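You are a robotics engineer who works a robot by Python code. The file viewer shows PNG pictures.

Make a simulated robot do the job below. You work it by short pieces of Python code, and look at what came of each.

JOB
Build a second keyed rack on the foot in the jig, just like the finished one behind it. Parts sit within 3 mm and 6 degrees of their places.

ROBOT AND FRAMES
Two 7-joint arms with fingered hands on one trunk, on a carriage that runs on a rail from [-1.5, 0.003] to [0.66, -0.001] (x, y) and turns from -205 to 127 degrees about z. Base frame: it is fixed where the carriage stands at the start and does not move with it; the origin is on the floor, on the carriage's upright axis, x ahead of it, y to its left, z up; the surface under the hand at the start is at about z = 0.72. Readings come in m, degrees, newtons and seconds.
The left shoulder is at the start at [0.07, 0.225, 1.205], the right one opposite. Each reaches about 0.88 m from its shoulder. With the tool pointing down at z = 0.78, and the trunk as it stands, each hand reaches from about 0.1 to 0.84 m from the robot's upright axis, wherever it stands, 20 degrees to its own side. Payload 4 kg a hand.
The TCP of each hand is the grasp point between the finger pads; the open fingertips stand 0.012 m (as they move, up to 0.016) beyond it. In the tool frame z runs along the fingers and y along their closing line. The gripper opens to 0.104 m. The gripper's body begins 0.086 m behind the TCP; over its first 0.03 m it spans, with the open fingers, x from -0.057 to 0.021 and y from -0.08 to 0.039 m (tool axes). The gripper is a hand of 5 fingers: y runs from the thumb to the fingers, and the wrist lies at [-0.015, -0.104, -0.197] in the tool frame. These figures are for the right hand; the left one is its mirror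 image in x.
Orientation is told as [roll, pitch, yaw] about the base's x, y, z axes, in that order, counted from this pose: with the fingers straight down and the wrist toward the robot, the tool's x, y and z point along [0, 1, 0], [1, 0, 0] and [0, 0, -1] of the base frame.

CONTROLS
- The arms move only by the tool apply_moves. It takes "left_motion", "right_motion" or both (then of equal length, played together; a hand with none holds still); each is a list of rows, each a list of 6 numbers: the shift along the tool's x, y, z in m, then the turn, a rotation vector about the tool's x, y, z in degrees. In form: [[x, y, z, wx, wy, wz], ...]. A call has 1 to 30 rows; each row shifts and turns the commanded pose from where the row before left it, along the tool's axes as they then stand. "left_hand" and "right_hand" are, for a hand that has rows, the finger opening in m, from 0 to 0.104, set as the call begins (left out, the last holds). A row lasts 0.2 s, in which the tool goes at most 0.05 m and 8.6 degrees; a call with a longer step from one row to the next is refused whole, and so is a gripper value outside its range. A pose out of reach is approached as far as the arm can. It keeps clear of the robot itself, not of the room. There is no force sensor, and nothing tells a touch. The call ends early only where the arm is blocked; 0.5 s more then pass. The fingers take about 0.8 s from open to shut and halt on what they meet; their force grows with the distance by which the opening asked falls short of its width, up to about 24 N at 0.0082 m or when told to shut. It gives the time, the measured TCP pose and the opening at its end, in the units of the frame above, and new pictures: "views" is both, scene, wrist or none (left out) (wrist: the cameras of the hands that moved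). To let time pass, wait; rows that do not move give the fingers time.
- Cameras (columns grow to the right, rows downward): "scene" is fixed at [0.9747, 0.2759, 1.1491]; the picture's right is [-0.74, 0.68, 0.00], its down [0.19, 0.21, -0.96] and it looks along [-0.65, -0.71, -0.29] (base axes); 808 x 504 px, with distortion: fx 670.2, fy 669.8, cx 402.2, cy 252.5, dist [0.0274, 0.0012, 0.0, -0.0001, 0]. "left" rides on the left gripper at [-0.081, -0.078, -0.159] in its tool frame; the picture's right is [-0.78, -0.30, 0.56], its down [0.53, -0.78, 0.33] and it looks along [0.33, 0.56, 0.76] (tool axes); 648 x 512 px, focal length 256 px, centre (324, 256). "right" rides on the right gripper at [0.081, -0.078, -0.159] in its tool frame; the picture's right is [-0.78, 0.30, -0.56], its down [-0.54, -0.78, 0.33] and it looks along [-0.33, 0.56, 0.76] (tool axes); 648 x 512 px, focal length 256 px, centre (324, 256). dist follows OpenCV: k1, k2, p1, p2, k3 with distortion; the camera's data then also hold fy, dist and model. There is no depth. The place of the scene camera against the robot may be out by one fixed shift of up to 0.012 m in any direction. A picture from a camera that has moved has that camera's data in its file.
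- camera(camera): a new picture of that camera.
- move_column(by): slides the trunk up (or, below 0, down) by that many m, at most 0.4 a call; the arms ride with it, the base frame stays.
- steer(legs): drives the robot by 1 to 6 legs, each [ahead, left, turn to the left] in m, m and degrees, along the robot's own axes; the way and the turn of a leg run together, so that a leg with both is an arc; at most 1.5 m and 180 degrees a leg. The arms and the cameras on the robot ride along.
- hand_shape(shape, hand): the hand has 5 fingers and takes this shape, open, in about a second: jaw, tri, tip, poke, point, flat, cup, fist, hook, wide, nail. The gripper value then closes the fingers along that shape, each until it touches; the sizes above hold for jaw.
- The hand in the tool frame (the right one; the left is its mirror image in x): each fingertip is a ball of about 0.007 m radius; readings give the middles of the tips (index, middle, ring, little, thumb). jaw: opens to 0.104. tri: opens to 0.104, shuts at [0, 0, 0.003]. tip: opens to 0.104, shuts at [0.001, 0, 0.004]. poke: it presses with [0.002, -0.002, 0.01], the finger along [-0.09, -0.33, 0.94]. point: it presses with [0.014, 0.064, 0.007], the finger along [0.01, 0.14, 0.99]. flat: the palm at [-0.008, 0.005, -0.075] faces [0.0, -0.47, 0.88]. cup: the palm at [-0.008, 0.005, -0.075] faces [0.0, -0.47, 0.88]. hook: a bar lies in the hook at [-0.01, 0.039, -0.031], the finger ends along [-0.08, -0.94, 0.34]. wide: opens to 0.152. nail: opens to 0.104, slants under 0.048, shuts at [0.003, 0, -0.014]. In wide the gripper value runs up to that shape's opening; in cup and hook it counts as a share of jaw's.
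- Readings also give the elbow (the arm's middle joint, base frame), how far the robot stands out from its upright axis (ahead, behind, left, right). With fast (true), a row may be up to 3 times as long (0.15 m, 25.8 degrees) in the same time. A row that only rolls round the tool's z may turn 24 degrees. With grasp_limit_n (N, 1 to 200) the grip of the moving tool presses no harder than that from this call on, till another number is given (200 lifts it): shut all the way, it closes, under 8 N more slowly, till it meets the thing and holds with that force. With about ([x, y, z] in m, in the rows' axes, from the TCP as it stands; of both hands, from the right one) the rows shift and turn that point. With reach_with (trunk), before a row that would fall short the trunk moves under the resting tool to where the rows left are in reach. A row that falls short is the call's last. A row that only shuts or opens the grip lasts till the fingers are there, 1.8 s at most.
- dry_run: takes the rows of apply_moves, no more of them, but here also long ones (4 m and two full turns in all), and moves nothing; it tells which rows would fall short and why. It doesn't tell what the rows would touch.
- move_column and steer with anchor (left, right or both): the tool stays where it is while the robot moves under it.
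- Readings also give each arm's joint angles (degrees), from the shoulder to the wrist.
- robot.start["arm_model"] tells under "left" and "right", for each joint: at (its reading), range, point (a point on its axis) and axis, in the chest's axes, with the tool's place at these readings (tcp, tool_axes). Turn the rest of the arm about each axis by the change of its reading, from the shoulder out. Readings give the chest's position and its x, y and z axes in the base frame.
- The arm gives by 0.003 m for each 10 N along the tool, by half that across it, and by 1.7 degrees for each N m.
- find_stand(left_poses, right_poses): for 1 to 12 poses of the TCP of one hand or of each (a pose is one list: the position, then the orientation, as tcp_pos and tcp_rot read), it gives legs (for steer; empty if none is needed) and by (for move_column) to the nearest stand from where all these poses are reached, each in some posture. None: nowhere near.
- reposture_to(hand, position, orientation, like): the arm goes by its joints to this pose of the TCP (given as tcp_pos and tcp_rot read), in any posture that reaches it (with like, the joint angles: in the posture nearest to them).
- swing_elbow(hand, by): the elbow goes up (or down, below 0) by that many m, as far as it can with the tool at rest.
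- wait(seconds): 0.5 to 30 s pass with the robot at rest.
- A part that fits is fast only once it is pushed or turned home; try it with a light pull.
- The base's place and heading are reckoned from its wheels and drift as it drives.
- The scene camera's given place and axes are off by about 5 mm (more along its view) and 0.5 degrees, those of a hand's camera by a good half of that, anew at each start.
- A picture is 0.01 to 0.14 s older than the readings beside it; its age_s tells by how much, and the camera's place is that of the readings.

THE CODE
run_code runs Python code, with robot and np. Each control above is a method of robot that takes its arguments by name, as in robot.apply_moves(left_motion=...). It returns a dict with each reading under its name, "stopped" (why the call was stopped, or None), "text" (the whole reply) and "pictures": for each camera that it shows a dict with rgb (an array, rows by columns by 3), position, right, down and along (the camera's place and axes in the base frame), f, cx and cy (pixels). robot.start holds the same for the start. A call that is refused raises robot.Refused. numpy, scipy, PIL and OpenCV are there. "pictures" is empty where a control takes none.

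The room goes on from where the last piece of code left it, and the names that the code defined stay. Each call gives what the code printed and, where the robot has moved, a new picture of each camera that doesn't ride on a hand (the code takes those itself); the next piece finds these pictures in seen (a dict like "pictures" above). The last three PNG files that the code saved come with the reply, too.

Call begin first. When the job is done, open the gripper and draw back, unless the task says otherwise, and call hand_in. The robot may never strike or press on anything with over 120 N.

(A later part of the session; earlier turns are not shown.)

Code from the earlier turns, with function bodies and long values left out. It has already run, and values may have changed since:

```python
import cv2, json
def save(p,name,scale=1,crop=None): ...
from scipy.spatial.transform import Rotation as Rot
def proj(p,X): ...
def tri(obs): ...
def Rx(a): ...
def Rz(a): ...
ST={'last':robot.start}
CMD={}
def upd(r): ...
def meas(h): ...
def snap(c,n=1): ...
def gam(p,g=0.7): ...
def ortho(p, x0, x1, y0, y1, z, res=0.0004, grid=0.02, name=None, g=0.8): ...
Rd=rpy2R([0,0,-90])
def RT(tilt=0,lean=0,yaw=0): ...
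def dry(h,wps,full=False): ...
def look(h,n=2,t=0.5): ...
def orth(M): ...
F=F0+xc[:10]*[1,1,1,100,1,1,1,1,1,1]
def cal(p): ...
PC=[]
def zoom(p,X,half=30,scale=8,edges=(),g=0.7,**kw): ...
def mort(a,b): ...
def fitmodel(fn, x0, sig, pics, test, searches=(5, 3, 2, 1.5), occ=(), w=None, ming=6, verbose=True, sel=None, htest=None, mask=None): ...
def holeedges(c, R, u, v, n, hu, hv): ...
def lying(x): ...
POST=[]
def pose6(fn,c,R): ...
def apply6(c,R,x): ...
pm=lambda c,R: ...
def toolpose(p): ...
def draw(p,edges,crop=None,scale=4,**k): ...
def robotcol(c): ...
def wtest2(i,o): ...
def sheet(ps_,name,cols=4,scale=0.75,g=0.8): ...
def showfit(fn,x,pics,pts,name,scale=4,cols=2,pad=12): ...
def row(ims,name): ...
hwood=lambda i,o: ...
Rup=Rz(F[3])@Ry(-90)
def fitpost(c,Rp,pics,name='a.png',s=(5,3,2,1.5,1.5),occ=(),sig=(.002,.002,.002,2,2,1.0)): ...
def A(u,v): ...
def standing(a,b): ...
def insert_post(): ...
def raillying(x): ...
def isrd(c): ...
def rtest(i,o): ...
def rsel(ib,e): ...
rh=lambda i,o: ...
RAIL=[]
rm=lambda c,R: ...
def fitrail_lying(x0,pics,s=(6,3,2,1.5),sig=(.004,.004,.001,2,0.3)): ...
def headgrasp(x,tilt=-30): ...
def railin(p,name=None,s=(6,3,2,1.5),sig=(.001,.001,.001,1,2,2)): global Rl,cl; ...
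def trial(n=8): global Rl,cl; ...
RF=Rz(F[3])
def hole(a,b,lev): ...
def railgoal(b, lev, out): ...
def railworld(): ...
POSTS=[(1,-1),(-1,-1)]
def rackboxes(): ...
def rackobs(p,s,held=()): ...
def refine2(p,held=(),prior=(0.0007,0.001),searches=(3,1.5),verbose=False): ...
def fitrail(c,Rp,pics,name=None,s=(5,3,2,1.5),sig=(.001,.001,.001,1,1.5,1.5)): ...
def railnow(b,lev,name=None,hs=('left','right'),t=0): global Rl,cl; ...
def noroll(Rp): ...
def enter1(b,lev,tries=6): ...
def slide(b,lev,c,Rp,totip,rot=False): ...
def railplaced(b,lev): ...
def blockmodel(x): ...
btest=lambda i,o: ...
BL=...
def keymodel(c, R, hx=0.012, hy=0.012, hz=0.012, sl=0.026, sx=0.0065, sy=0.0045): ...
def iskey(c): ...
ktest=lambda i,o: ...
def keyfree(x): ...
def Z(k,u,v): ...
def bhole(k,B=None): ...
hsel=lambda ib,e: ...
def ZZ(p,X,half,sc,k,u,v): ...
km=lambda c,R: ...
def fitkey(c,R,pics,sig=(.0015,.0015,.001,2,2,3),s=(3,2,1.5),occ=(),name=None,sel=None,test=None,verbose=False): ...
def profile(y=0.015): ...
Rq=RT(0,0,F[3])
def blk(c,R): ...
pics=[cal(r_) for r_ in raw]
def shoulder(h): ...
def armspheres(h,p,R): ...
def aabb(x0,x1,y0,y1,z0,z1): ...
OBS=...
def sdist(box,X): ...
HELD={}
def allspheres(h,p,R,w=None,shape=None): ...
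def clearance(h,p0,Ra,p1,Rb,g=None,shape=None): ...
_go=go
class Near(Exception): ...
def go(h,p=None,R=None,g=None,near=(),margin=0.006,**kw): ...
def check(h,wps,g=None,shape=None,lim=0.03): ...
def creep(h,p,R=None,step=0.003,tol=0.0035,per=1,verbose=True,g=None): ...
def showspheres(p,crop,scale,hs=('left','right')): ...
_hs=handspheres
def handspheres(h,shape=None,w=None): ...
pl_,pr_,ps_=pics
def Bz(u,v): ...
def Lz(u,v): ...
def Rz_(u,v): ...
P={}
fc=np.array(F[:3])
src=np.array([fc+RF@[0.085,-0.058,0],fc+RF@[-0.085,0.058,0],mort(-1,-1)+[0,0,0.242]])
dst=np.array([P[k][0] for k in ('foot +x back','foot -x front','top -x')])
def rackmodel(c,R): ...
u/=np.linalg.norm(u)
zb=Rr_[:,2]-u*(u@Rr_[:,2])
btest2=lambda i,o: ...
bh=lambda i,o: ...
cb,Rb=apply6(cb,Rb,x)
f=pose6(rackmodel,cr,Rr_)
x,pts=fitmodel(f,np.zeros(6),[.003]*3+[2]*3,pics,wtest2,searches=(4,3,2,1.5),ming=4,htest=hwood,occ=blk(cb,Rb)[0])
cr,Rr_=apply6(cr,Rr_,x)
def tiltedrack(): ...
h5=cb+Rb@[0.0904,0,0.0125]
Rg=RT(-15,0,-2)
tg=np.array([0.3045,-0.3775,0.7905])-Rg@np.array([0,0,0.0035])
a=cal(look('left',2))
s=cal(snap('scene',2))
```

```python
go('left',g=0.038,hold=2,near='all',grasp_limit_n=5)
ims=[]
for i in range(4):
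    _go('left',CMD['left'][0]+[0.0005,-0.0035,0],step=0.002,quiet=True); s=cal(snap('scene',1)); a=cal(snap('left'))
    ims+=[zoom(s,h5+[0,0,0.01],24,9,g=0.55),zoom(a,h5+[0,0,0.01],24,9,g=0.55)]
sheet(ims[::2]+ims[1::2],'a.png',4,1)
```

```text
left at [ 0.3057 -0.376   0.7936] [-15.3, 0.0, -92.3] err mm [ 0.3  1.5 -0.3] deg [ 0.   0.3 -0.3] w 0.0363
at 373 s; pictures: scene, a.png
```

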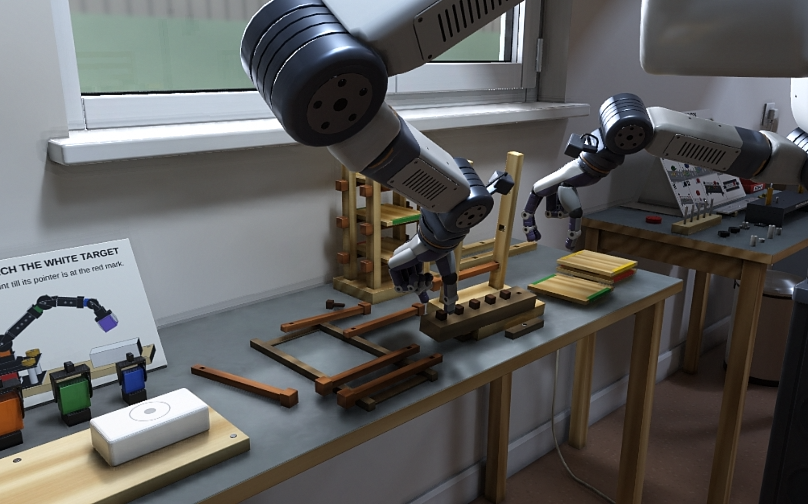

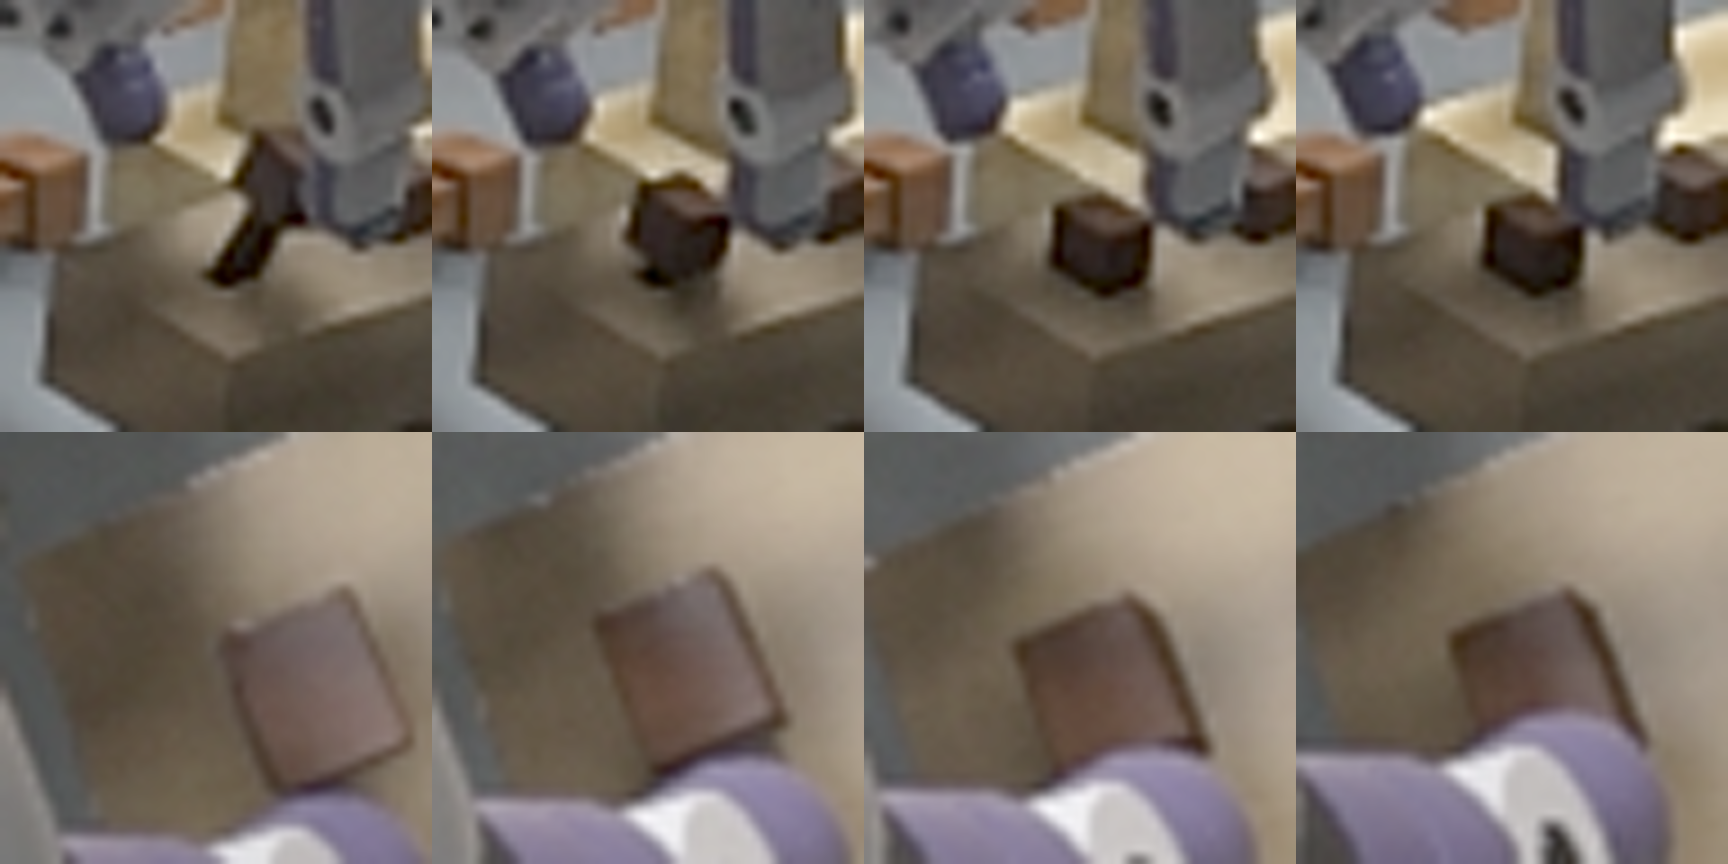

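```python
go('left',CMD['left'][0]+[0.0,0.005,0.04],near=('block',))
go('left',(0.42,-0.40,0.86),RT(-20))
pics=[cal(snap(h,2)) for h in ('left','right','scene')]
f=pose6(blk,cb,Rb); x,pts=fitmodel(f,np.zeros(6),[.003]*3+[2]*3,pics,btest2,searches=(4,3,2,1.5),ming=3,htest=bh); cb,Rb=apply6(cb,Rb,x)
for off in (0,-0.015,-0.028):
    Rg=Rz(-2.6)@Rx(-7)@Rd; tg=cb+Rb@[off,0.001,0.001]-Rg@np.array([0,0,0.0035])
    print(off); check('right',[((tg[0],-0.345,0.85),Rg),(tg-Rg[:,2]*0.045,Rg),(tg,Rg)],g=0.055)
dry('right',[((tg[0],-0.345,0.85),Rg),(tg,Rg),(tg+[0,0.03,0.04],Rg),((-0.1,-0.34,0.81),Rd),((-0.1,-0.53,0.8),Rd)])
```

```text
left at [ 0.3069 -0.3842  0.8345] [-15.2, 0.0, -92.2] err mm [-0.5  2.3  0.6] deg [ 0.   0.2 -0.2] w 0.0363
left at [ 0.4221 -0.3977  0.8619] [-20.0, -0.2, -90.0] err mm [2.1 2.3 1.9] deg [-0.2 -0.  -0. ] w 0.0363
fit [ 0.0004  0.0011  0.0004 -0.789  -0.3092  0.1559] 
  sd [0.0001 0.0001 0.0002 0.2851 0.1468 0.0615] n [138, 149, 57] med 0.28
0
[ 0.219 -0.345  0.85 ] {'rack': (np.float64(8.1), 0.12, 3)}
[ 0.22  -0.368  0.807] {'rack': (np.float64(7.0), 1.0, 2), 'block': (np.float64(25.7), 1.0, 5)}
[ 0.219 -0.374  0.762] {'table': (np.float64(27.8), 1.0, 20), 'rack': (np.float64(6.1), 1.0, 0), 'block': (np.float64(3.3), 0.86, 0)}
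-0.015
[ 0.204 -0.345  0.85 ] {'rack': (np.float64(8.3), 0.12, 3)}
[ 0.205 -0.368  0.807] {'rack': (np.float64(7.6), 1.0, 2), 'block': (np.float64(25.6), 1.0, 5)}
[ 0.204 -0.373  0.762] {'table': (np.float64(27.7), 1.0, 20), 'rack': (np.float64(6.2), 1.0, 0), 'block': (np.float64(3.4), 0.86, 0)}
-0.028
[ 0.191 -0.345  0.85 ] {'rack': (np.float64(8.5), 0.14, 3)}
[ 0.192 -0.367  0.807] {'rack': (np.float64(13.3), 1.0, 2), 'block': (np.float64(25.6), 1.0, 5)}
[ 0.191 -0.372  0.762] {'table': (np.float64(27.7), 1.0, 20), 'rack': (np.float64(6.2), 1.0, 0), 'block': (np.float64(3.4), 0.86, 0)}
every row is in reach
at 375 s; pictures: scene
```

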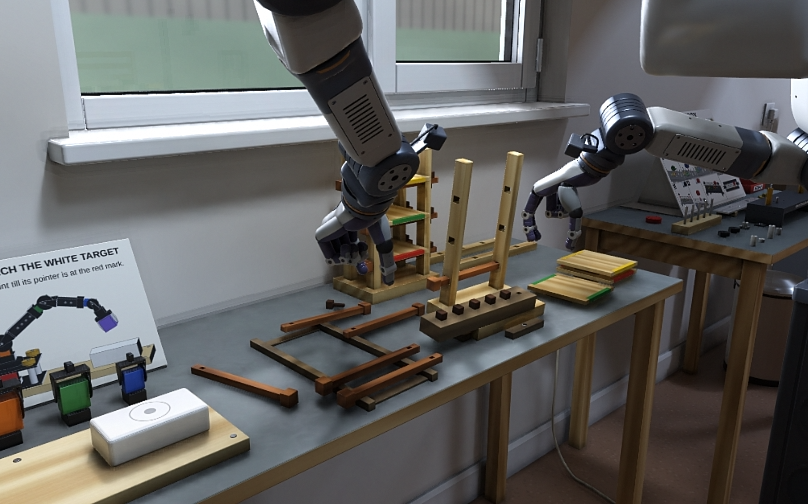

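```python
Rg=Rz(-2.6)@Rx(-7)@Rd; tg=cb+Rb@[0,0.001,0.001]-Rg@np.array([0,0,0.0035])
go('right',(0.06,-0.335,0.85),Rg,g=0.056)
go('right',(tg[0],-0.335,0.85))
go('right',tg-Rg[:,2]*0.045,step=0.015)
p=cal(look('right',2)); f=pose6(blk,cb,Rb); x,pts=fitmodel(f,np.zeros(6),[.002,.002,.0003,.3,.3,1],[p],btest2,searches=(4,3,2,1.5),ming=3,htest=bh); t,R=toolpose(p); print('in tool',R.T@(cb+x[:3]-t))
ok=creep('right',tg,step=0.006,tol=0.004)
if ok:
    r=go('right',g=0.02,hold=4,grasp_limit_n=16,near='all'); print(r['right_fingertips'])
    OBS['block']=[]
    go('right',tg+[0,0.004,0.012],step=0.004,near='all')
    go('right',tg+[0,0.03,0.04],RT(0),step=0.01)
p=cal(look('right',2)); save(gam(p),'a.png',1.5)
```

```text
right at [ 0.0603 -0.3339  0.8514] [-0.2, -6.9, -92.5] err mm [0.3 1.1 1.4] deg [0.1 0.2 0.1] w 0.0554
right at [ 0.2195 -0.3355  0.8492] [-0.2, -6.9, -92.4] err mm [ 0.2 -0.5 -0.8] deg [0.1 0.2 0.2] w 0.0554
right at [ 0.2187 -0.3676  0.8055] [-0.2, -6.8, -92.5] err mm [-0.9  0.6 -1.1] deg [0.2 0.2 0.1] w 0.0551
fit [-0.0001 -0.0002 -0.0001 -0.071  -0.1597  0.1459] 
  sd [0.0001 0.0003 0.0003 0.2959 0.2521 0.1831] n [65] med 0.28
in tool [0.0007 0.0021 0.0484]
creep ok cmd [ 0.2193 -0.3737  0.762 ] meas [ 0.2173 -0.3739  0.7636] [-0.3, -6.8, -92.6] lag mm [-0.2 -0.7 -0.5 -0.8  0.4  1.2  0.7  1.6]
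right at [ 0.2178 -0.3743  0.7631] [-0.3, -6.8, -92.5] err mm [-1.5 -0.6  1.1] deg [0.2 0.3 0.1] w 0.0378
[[0.0091, 0.0251, 0.0041], [-0.0086, 0.0256, 0.0039], [-0.0259, -0.0053, -0.0646], [-0.0363, -0.0071, -0.0689], [0.0001, -0.0282, 0.0038]]
right at [ 0.2192 -0.3696  0.7748] [-0.3, -6.8, -92.5] err mm [-0.1  0.1  0.8] deg [0.2 0.3 0.1] w 0.0374
right at [ 0.2209 -0.3422  0.8027] [-0.3, -0.1, -89.7] err mm [1.6 1.5 0.7] deg [-0.1  0.3  0.3] w 0.0374
at 388 s; pictures: scene, a.png
```

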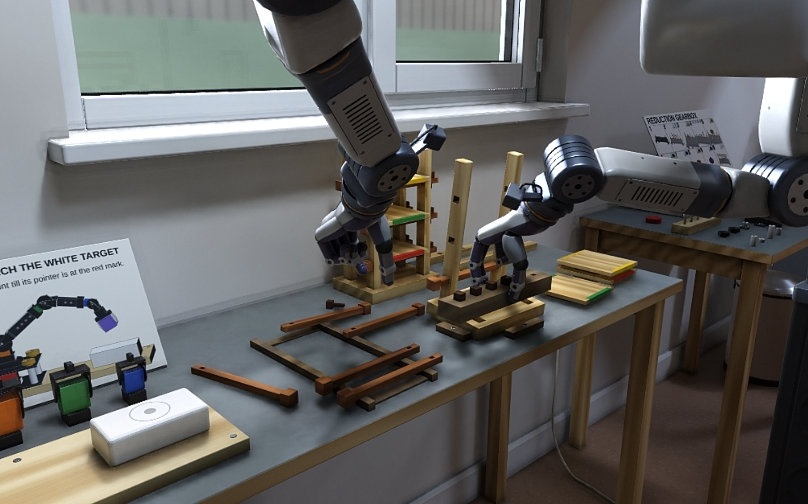

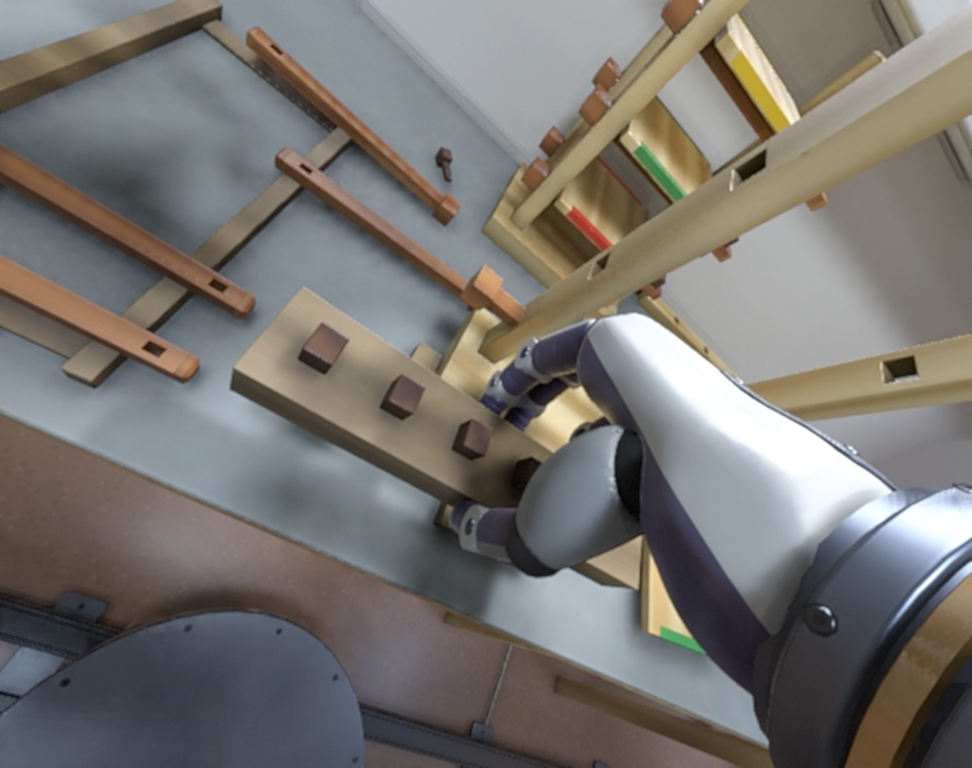

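```python
HELD['right']=np.array([(x_,y_,0.004,0.0135) for x_ in np.linspace(-0.1,0.1,9) for y_ in (-0.011,0.011)])
go('right',(-0.11,-0.34,0.805),step=0.03)
go('right',(-0.11,-0.535,0.80),step=0.03)
go('right',(-0.11,-0.535,0.755),step=0.015)
ok=creep('right',(-0.11,-0.535,0.7355),step=0.004,tol=0.003)
HELD['right']=None
go('right',g=0.056,hold=4,near='all')
go('right',(-0.11,-0.535,0.80),step=0.015,near=('table',))
go('right',(-0.19,-0.53,0.81),RT(10))
p=cal(look('right',3)); s=cal(snap('scene',3))
BL2=BL.copy(); BL2[:4]=[-0.11,-0.535,0.745,0]
BL2,pts=fitmodel(blockmodel,BL2,[.003,.003,.0007,1,0,0,0,0,0,0],[p,s],btest,searches=(8,4,3,2,1.5),ming=3,htest=bh,occ=OBS['shelves']+OBS['rack'])
showfit(blockmodel,BL2,[p,s],pts,'a.png',3,3)
def blockboxes(B): return blockmodel(B)[0]+[(np.array([B[0],B[1],B[2]+0.006]),Rz(B[3]),np.array([0.097,0.007,0.006]))]
OBS['block']=blockboxes(BL2)
```

```text
right at [-0.112  -0.3418  0.8047] [-0.2, -0.1, -89.6] err mm [-2.  -1.8 -0.3] deg [-0.1  0.2  0.4] w 0.0374
right at [-0.1101 -0.5378  0.803 ] [-0.3, 0.0, -89.6] err mm [-0.1 -2.8  3. ] deg [-0.   0.3  0.4] w 0.0371
right at [-0.1108 -0.5368  0.7559] [-0.3, -0.1, -89.6] err mm [-0.8 -1.8  0.9] deg [-0.1  0.3  0.4] w 0.0371
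creep HALT cmd [-0.11   -0.535   0.7355] meas [-0.1104 -0.5371  0.7394] [-0.2, -0.2, -89.7] lag mm [2.  1.  0.8 1.6 3.9]
right at [-0.1117 -0.5372  0.7362] [-0.2, -0.1, -89.7] err mm [-1.7 -2.2  0.7] deg [-0.1  0.2  0.3] w 0.0559
right at [-0.109  -0.5366  0.8005] [-0.4, -0.2, -89.7] err mm [ 1.  -1.6  0.5] deg [-0.2  0.4  0.3] w 0.0559
right at [-0.1903 -0.5311  0.8121] [9.8, 0.2, -90.0] err mm [-0.3 -1.1  2.1] deg [0.2 0.2 0. ] w 0.0559
fit [-0.1102 -0.5346  0.7458  0.8652  0.2189  0.0429  0.025  -0.0896  0.0084  0.0061] 
  sd [0.0001 0.0001 0.0002 0.0454 0.     0.     0.     0.     0.     0.    ] n [199, 15] med 0.22
at 401 s; pictures: scene, a.png
```

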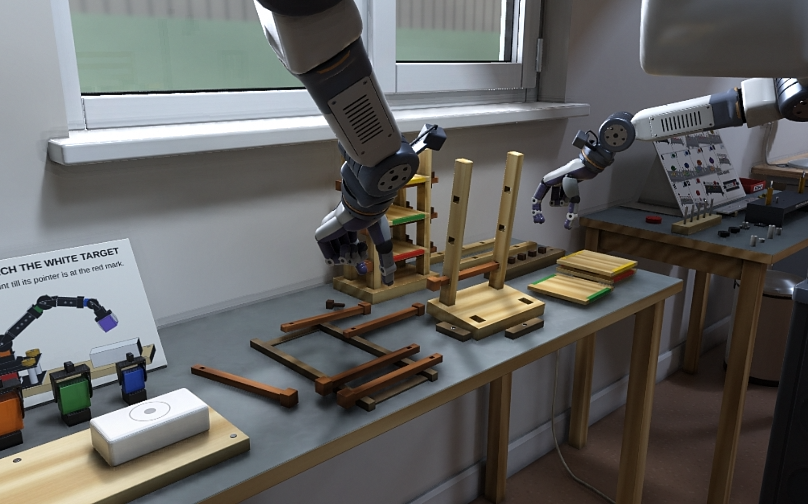

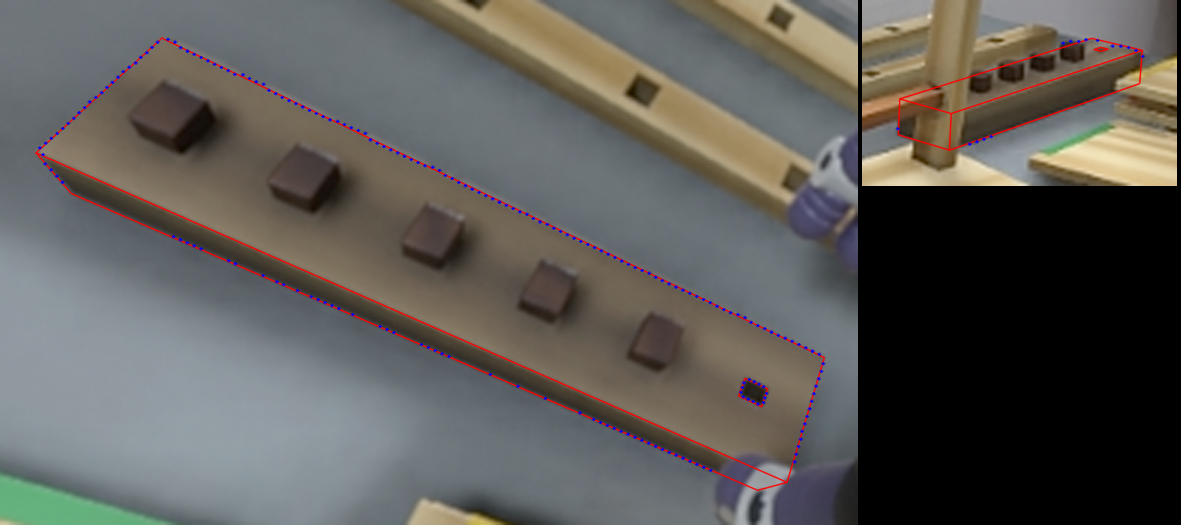

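```python
go('right',(-0.05,-0.36,0.85),RT(0),g=0.032)
go('right',(0.08,-0.35,0.84),RT(10))
pics=[cal(look('left',2)),cal(snap('right',2)),cal(snap('scene',2))]
f=pose6(rackmodel,cr,Rr_); x,pts=fitmodel(f,np.zeros(6),[.003]*3+[2]*3,pics,wtest2,searches=(4,3,2,1.5),ming=4,htest=hwood); cr,Rr_=apply6(cr,Rr_,x)
print('rack',cr-fc,Rot.from_matrix(Rr_).as_rotvec(degrees=True))
rc=cr+Rr_@(railgoal(-1,0,0.021)-fc); print('rail head',rc)
ims=[]
for p in (PC[3],PC[11],PC[2]):
    ims.append(ortho(p,0.04,0.28,-0.49,-0.31,0.7335,res=0.0004,grid=0.01))
row([ortho(pics[1],0.03,0.29,-0.5,-0.3,0.7335,res=0.0003,grid=0.02),zoom(pics[2],cr,(70,55),6,g=0.6)],'a.png')
OBS['rack']=rackmodel(cr,Rr_)[0]; OBS['rail']=rm(rc,Rr_@RF)[0]
Rg=Rx(-4)@RT(0); mid=rc+Rr_@RF@[-0.076,0,0]; tg=mid-Rg@np.array([0,0,0.0035]); print(mid)
check('right',[((tg[0],-0.35,0.84),Rg),(tg+[0,0,0.03],Rg),(tg,Rg)],g=0.03)
```

```text
right at [-0.0494 -0.3612  0.8528] [0.0, 0.2, -89.9] err mm [ 0.6 -1.2  2.8] deg [0.2 0.  0.1] w 0.0295
right at [ 0.0795 -0.3513  0.8409] [9.9, 0.2, -90.0] err mm [-0.5 -1.3  0.9] deg [0.2 0.1 0. ] w 0.0296
fit [ 0.0005  0.0005  0.0001  0.1412  0.0264 -0.0365] 
  sd [0.     0.     0.     0.0196 0.0145 0.0319] n [448, 681, 388] med 0.21
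rack [-0.0003 -0.0134  0.0067] [-6.8767  0.0873 -0.3932]
rail head [ 0.2498 -0.4422  0.7969]
[ 0.1738 -0.4414  0.7969]
[ 0.174 -0.35   0.84 ] {'rack': (np.float64(22.5), 0.07, 3)}
[ 0.174 -0.441  0.83 ] {'rack': (np.float64(10.5), 0.73, 35), 'rail': (np.float64(19.5), 0.87, 0)}
[ 0.174 -0.441  0.8  ] {'rack': (np.float64(10.8), 0.2, 35), 'rail': (np.float64(8.0), 0.8, 20)}
at 405 s; pictures: scene, a.png
```

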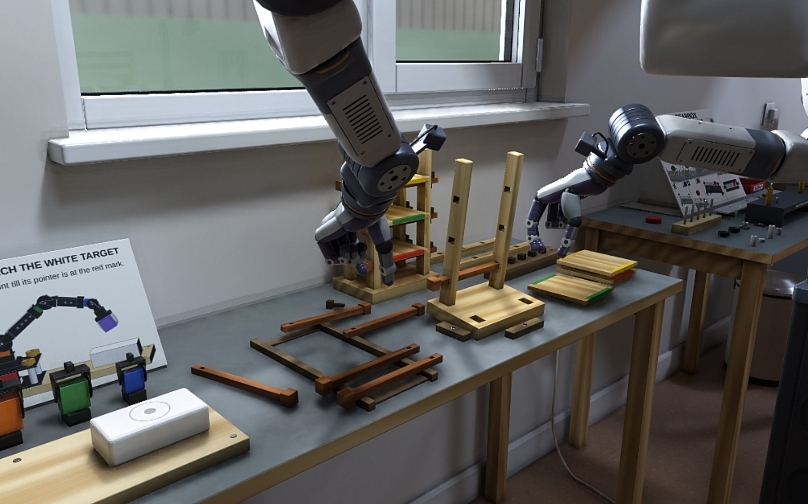

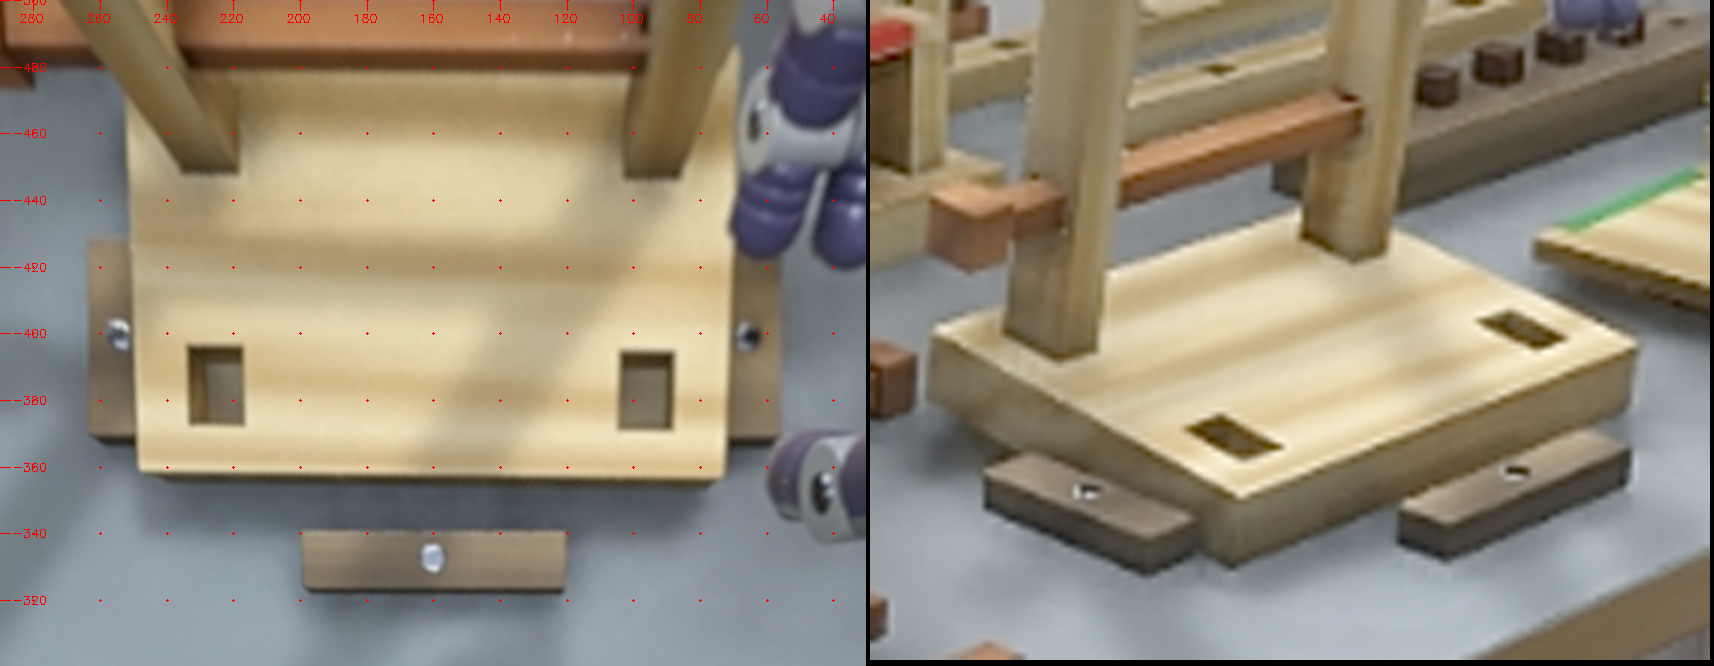

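```python
go('right',(tg[0],-0.35,0.84),Rg)
go('right',tg+[0,0,0.03],step=0.02)
ok=creep('right',tg,step=0.006,tol=0.004)
def racknow(name=None,s=(6,4,3,2,1.5)):
    global cr,Rr_
    pics=[cal(snap(h,1)) for h in ('left','right','scene')]
    f=pose6(rackmodel,cr,Rr_); x,pts=fitmodel(f,np.zeros(6),[.003]*3+[2]*3,pics,wtest2,searches=s,ming=4,htest=hwood,verbose=False); cr,Rr_=apply6(cr,Rr_,x)
    print('rack mm',np.round((cr-fc)*1000,1),'deg',np.round(Rot.from_matrix(Rr_).as_rotvec(degrees=True),2),[len(q) for q in pts])
    if name: showfit(f,x,pics,pts,name,2,3)
    return pics
if ok:
    go('right',g=0.0,hold=5,grasp_limit_n=10,near='all'); racknow()
    for i in range(4):
        ok=creep('right',CMD['right'][0]+[0,0.004,-0.0004],step=0.002,tol=0.003); cr=cr+[0,0.003,0]; pics=racknow('a.png')
        if not ok: break
```

```text
right at [ 0.175  -0.3532  0.8426] [-0.3, -4.3, -89.7] err mm [ 1.2 -3.2  2.6] deg [-0.3  0.3  0.3] w 0.0296
right at [ 0.173  -0.4426  0.8314] [-0.1, -4.1, -89.6] err mm [-0.8 -1.5  1. ] deg [-0.1  0.1  0.4] w 0.0296
creep ok cmd [ 0.1738 -0.4411  0.8004] meas [ 0.1726 -0.4422  0.8011] [-0.2, -4.2, -89.8] lag mm [ 0.5 -0.4  0.6  1.4  0.7]
right at [ 0.1726 -0.4425  0.801 ] [-0.2, -4.2, -89.8] err mm [-1.2 -1.4  0.6] deg [-0.2  0.2  0.2] w 0.0073
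rack mm [  0.2 -12.3   7.1] deg [-6.99  0.2  -0.23] [380, 707, 326]
creep ok cmd [ 0.1738 -0.4371  0.8   ] meas [ 0.1729 -0.4393  0.8014] [-0.2, -4.2, -89.6] lag mm [2.1 1.3 2.3]
rack mm [  0.3 -10.    6.9] deg [-6.77  0.02  0.58] [397, 701, 326]
creep ok cmd [ 0.1738 -0.4331  0.7996] meas [ 0.1732 -0.4351  0.8009] [-0.2, -4.2, -89.6] lag mm [1.5 2.8 2.1]
rack mm [ 1.2 -6.3  7. ] deg [-6.65  0.08  1.19] [345, 725, 321]
creep ok cmd [ 0.1738 -0.4291  0.7992] meas [ 0.1733 -0.4319  0.8009] [-0.2, -4.2, -89.6] lag mm [2.4 2.9 2.9]
rack mm [ 0.2 -2.9  6.6] deg [-6.38  0.07  1.42] [380, 744, 316]
creep ok cmd [ 0.1738 -0.4251  0.7988] meas [ 0.173  -0.4275  0.8026] [-0.1, -4.1, -89.7] lag mm [1.9 2.3 2.7]
rack mm [0.3 1.6 6.9] deg [-6.79  0.03  1.34] [353, 702, 319]
at 419 s; pictures: scene, a.png
```

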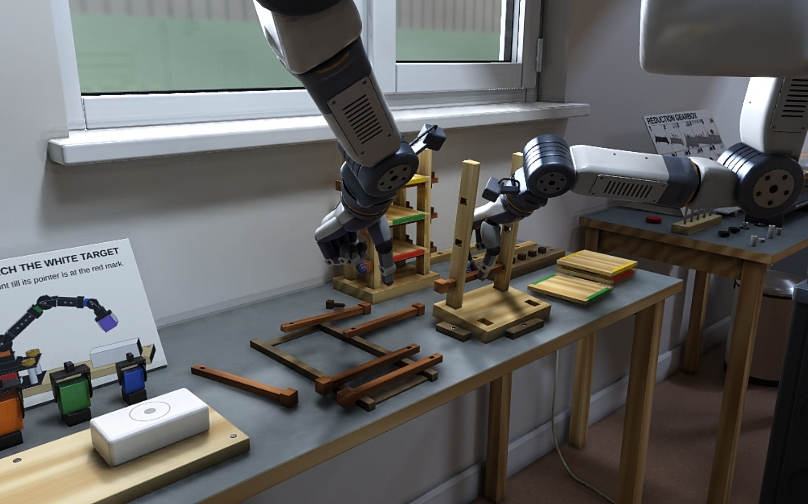

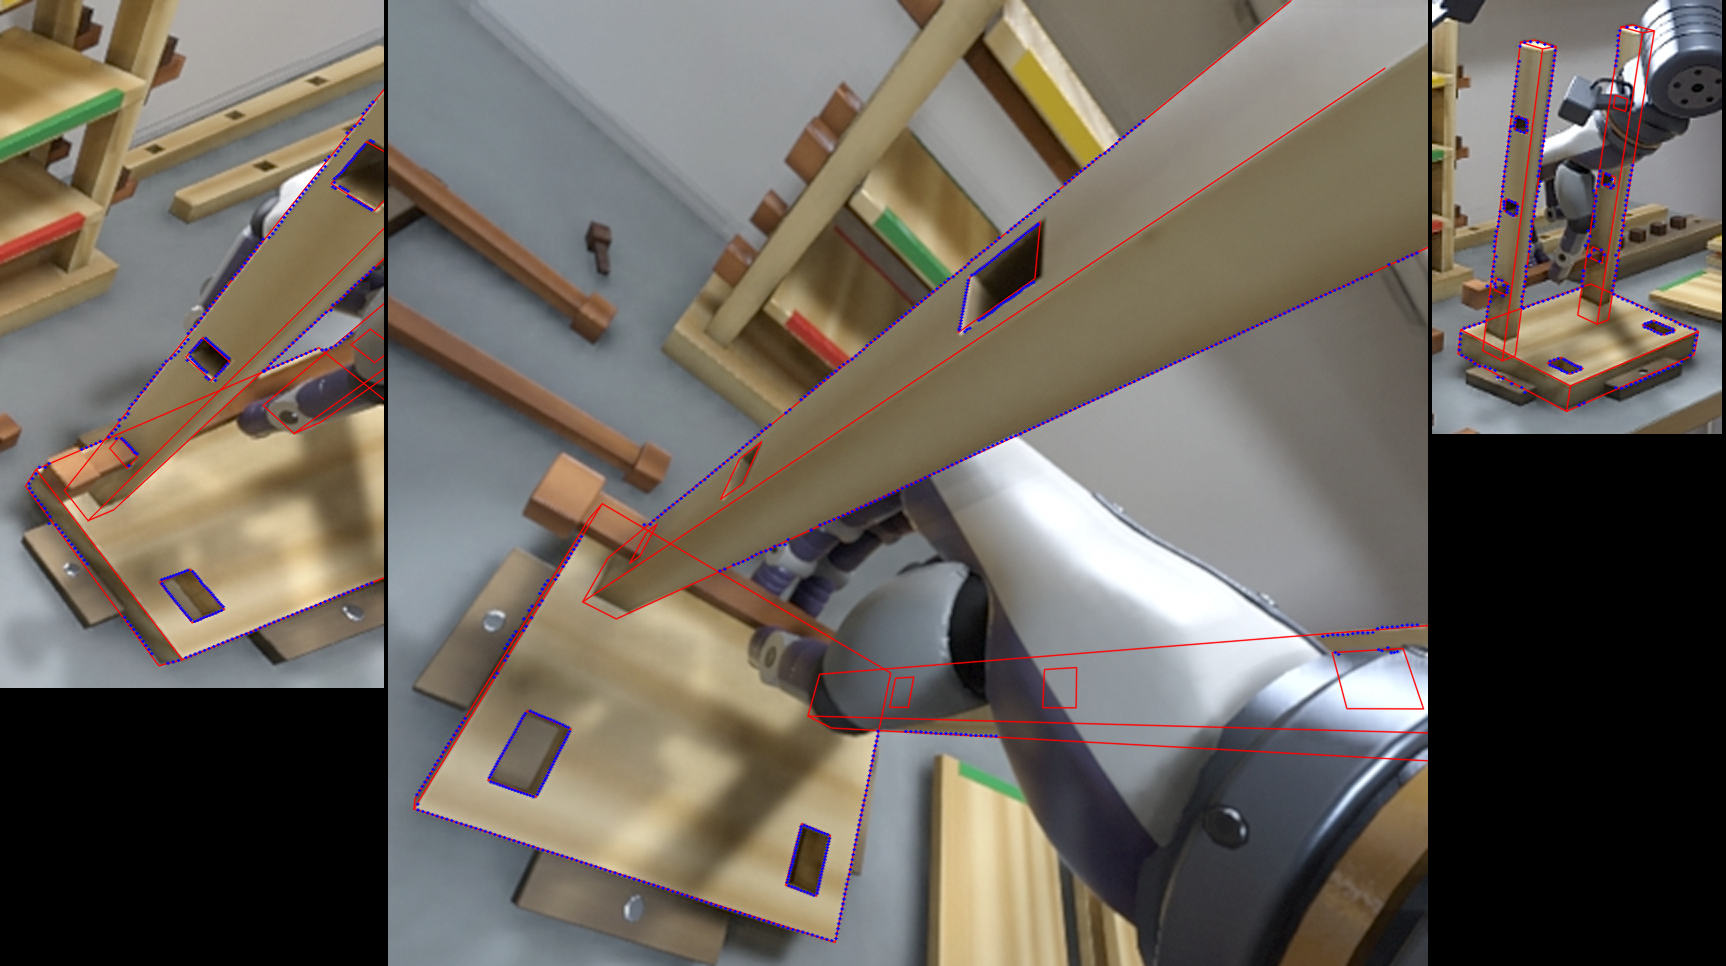

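```python
p0,R0_=CMD['right']
creep('right',p0+[0,0.001,-0.001],Rz(-4)@R0_,step=0.0005,tol=0.006); racknow()
creep('right',p0+[0,0.0005,-0.005],step=0.002,tol=0.006); pics=racknow('a.png'); print(meas('right')[0]-CMD['right'][0])
```

```text
creep ok cmd [ 0.1738 -0.4241  0.7978] meas [ 0.174  -0.4278  0.8007] [-0.1, -4.1, -93.8] lag mm [5.2 5.6 4.6]
rack mm [0.5 1.2 7.3] deg [-6.78  0.07  0.97] [336, 764, 319]
creep ok cmd [ 0.1738 -0.4246  0.7938] meas [ 0.1739 -0.4281  0.7989] [0.0, -4.2, -93.8] lag mm [1.7 2.6 4.6]
rack mm [0.2 1.3 5.8] deg [-6.08  0.03  1.06] [358, 768, 313]
[ 0.0001 -0.0035  0.0051]
at 422 s; pictures: scene, a.png
```

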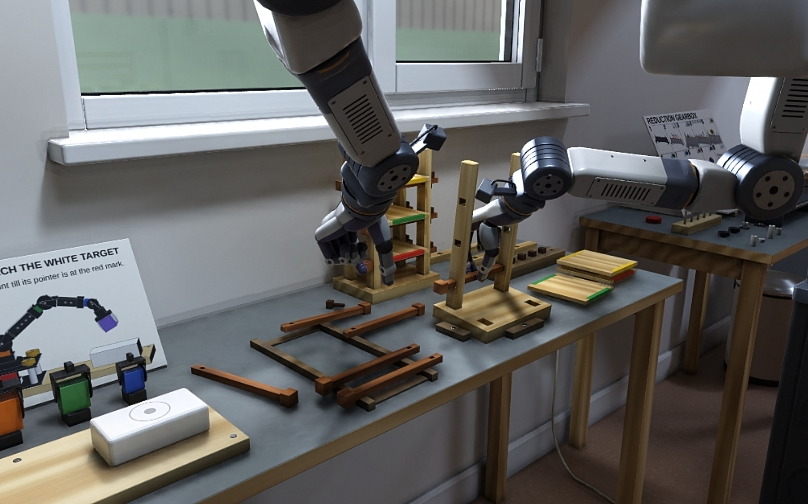

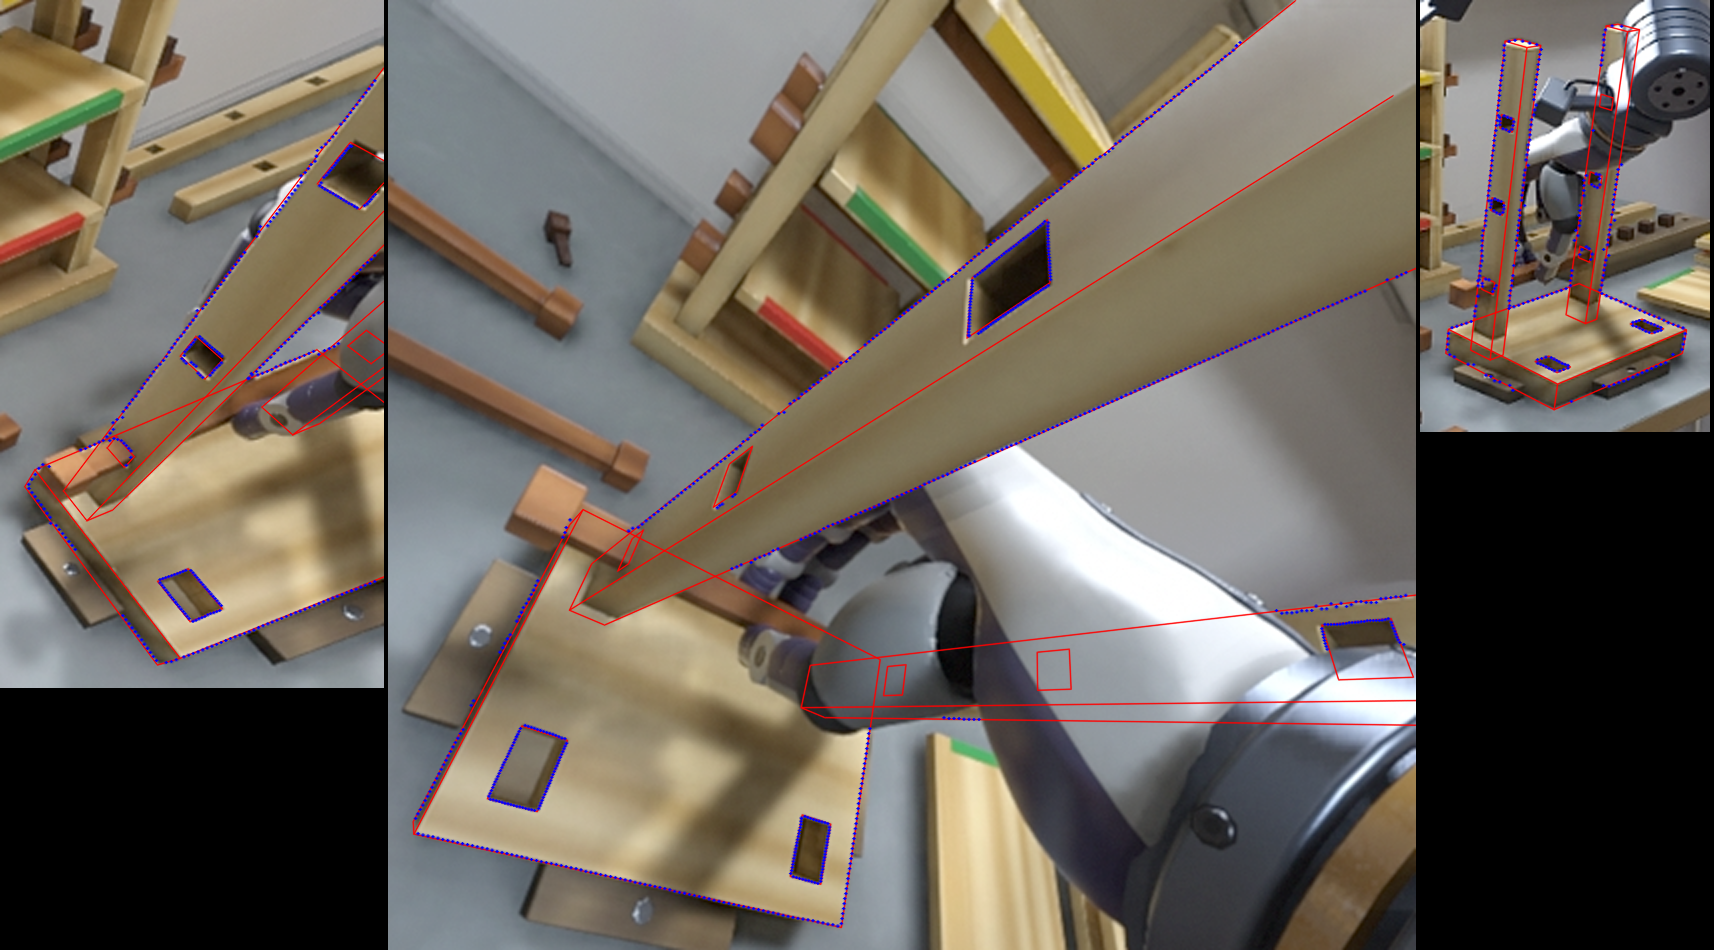

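```python
p0,R0_=CMD['right']
_go('right',p0+[0,-0.002,0.004],Rz(4)@R0_,step=0.002)
_go('right',g=0.03,hold=4)
OBS['rack']=rackmodel(cr,Rr_)[0]; rc=cr+Rr_@(railgoal(-1,0,0.021)-fc); OBS['rail']=rm(rc,Rr_@RF)[0]
go('right',CMD['right'][0]+[0,0.003,0.03],step=0.01,near=('rail',))
go('right',(0.174,-0.33,0.85),step=0.02)
go('right',(0.08,-0.32,0.84),RT(0))
r=upd(robot.hand_shape(shape='poke',hand='right')); print(r['right_fingertips'],r['right_grip_width'])
pics=racknow()
sheet([pics[1],draw(pics[2],[],(420,150,636,320),3)],'a.png',2,1.3)
```

```text
right at [ 0.1735 -0.4285  0.7992] [-0.2, -4.2, -89.9] err mm [-0.3 -1.9  1.4] deg [-0.2  0.2  0.1] w 0.0063
right at [ 0.1736 -0.4284  0.7992] [-0.2, -4.2, -89.9] err mm [-0.2 -1.8  1.4] deg [-0.2  0.2  0.1] w 0.0296
right at [ 0.1726 -0.4266  0.8288] [-0.2, -4.2, -89.9] err mm [-1.2 -3.   1. ] deg [-0.2  0.2  0.1] w 0.0296
right at [ 0.1737 -0.3318  0.8517] [-0.1, -4.3, -89.9] err mm [-0.3 -1.8  1.7] deg [-0.3  0.1  0.1] w 0.0296
right at [ 0.08   -0.3237  0.8429] [-0.2, 0.0, -89.8] err mm [ 0.  -3.7  2.9] deg [-0.   0.2  0.2] w 0.0296
[[0.0013, 0.0059, 0.0047], [-0.0087, -0.0021, -0.043], [-0.0256, -0.0073, -0.0493], [-0.038, -0.0081, -0.0561], [0.0104, 0.0001, -0.0379]] 0.0001
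rack mm [ 0.7 -1.9  4.5] deg [-6.69 -0.59  2.14] [176, 389, 194]
at 431 s; pictures: scene, a.png
```

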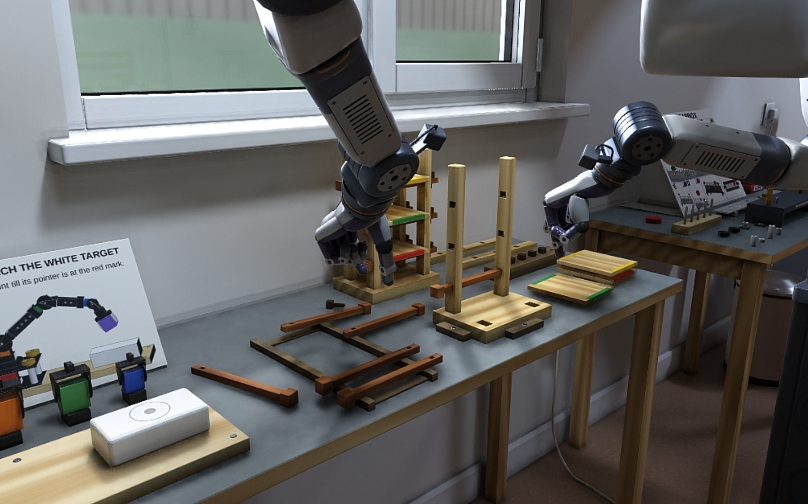

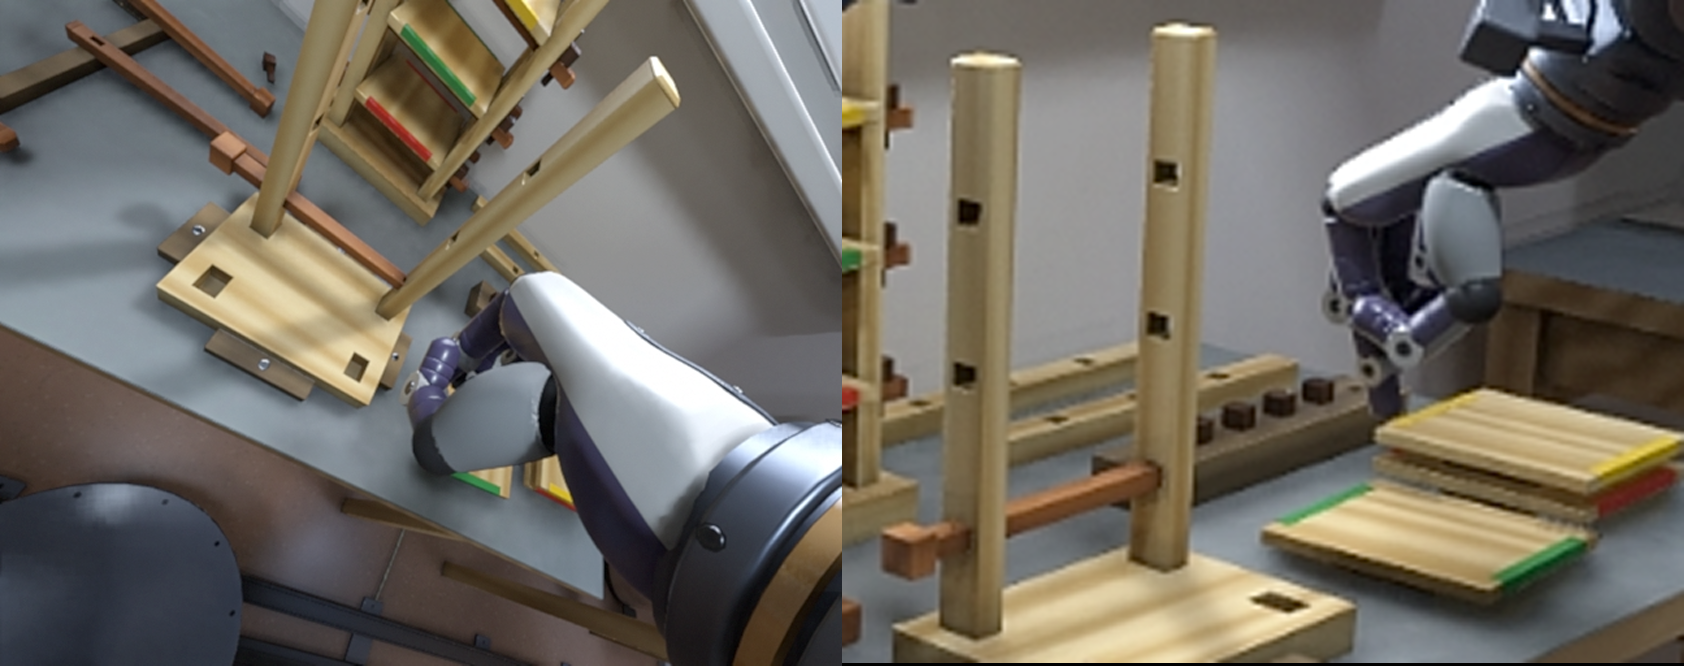

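```python
cr,Rr_=fc.copy(),np.eye(3)
pics=racknow('a.png',s=(4,3,2,1.5))
for a,b in POSTS:
    m=mort(a,b); fitpost(standing(a,b)[0],Rup,pics,name=None,s=(3,2,1.5))
```

```text
rack mm [-0.5  0.1  0.7] deg [-0.22  0.12  0.14] [417, 573, 385]
fit [-0.0003  0.0007  0.0007 -0.1222  0.1049  1.8284] 
  sd [0.     0.     0.0001 0.0459 0.0429 0.2281] n [272, 131, 146] med 0.21
  post end off mm [ -0.6   0.4 -17.3] rot [-0.12  0.1   1.83]
fit [-0.0003  0.0003  0.0009 -0.0771  0.195   1.066 ] 
  sd [0.0001 0.0001 0.0001 0.1017 0.0536 0.2494] n [54, 230, 136] med 0.16
  post end off mm [ -0.7   0.1 -17.1] rot [-0.08  0.2   1.07]
at 431 s; pictures: a.png
```

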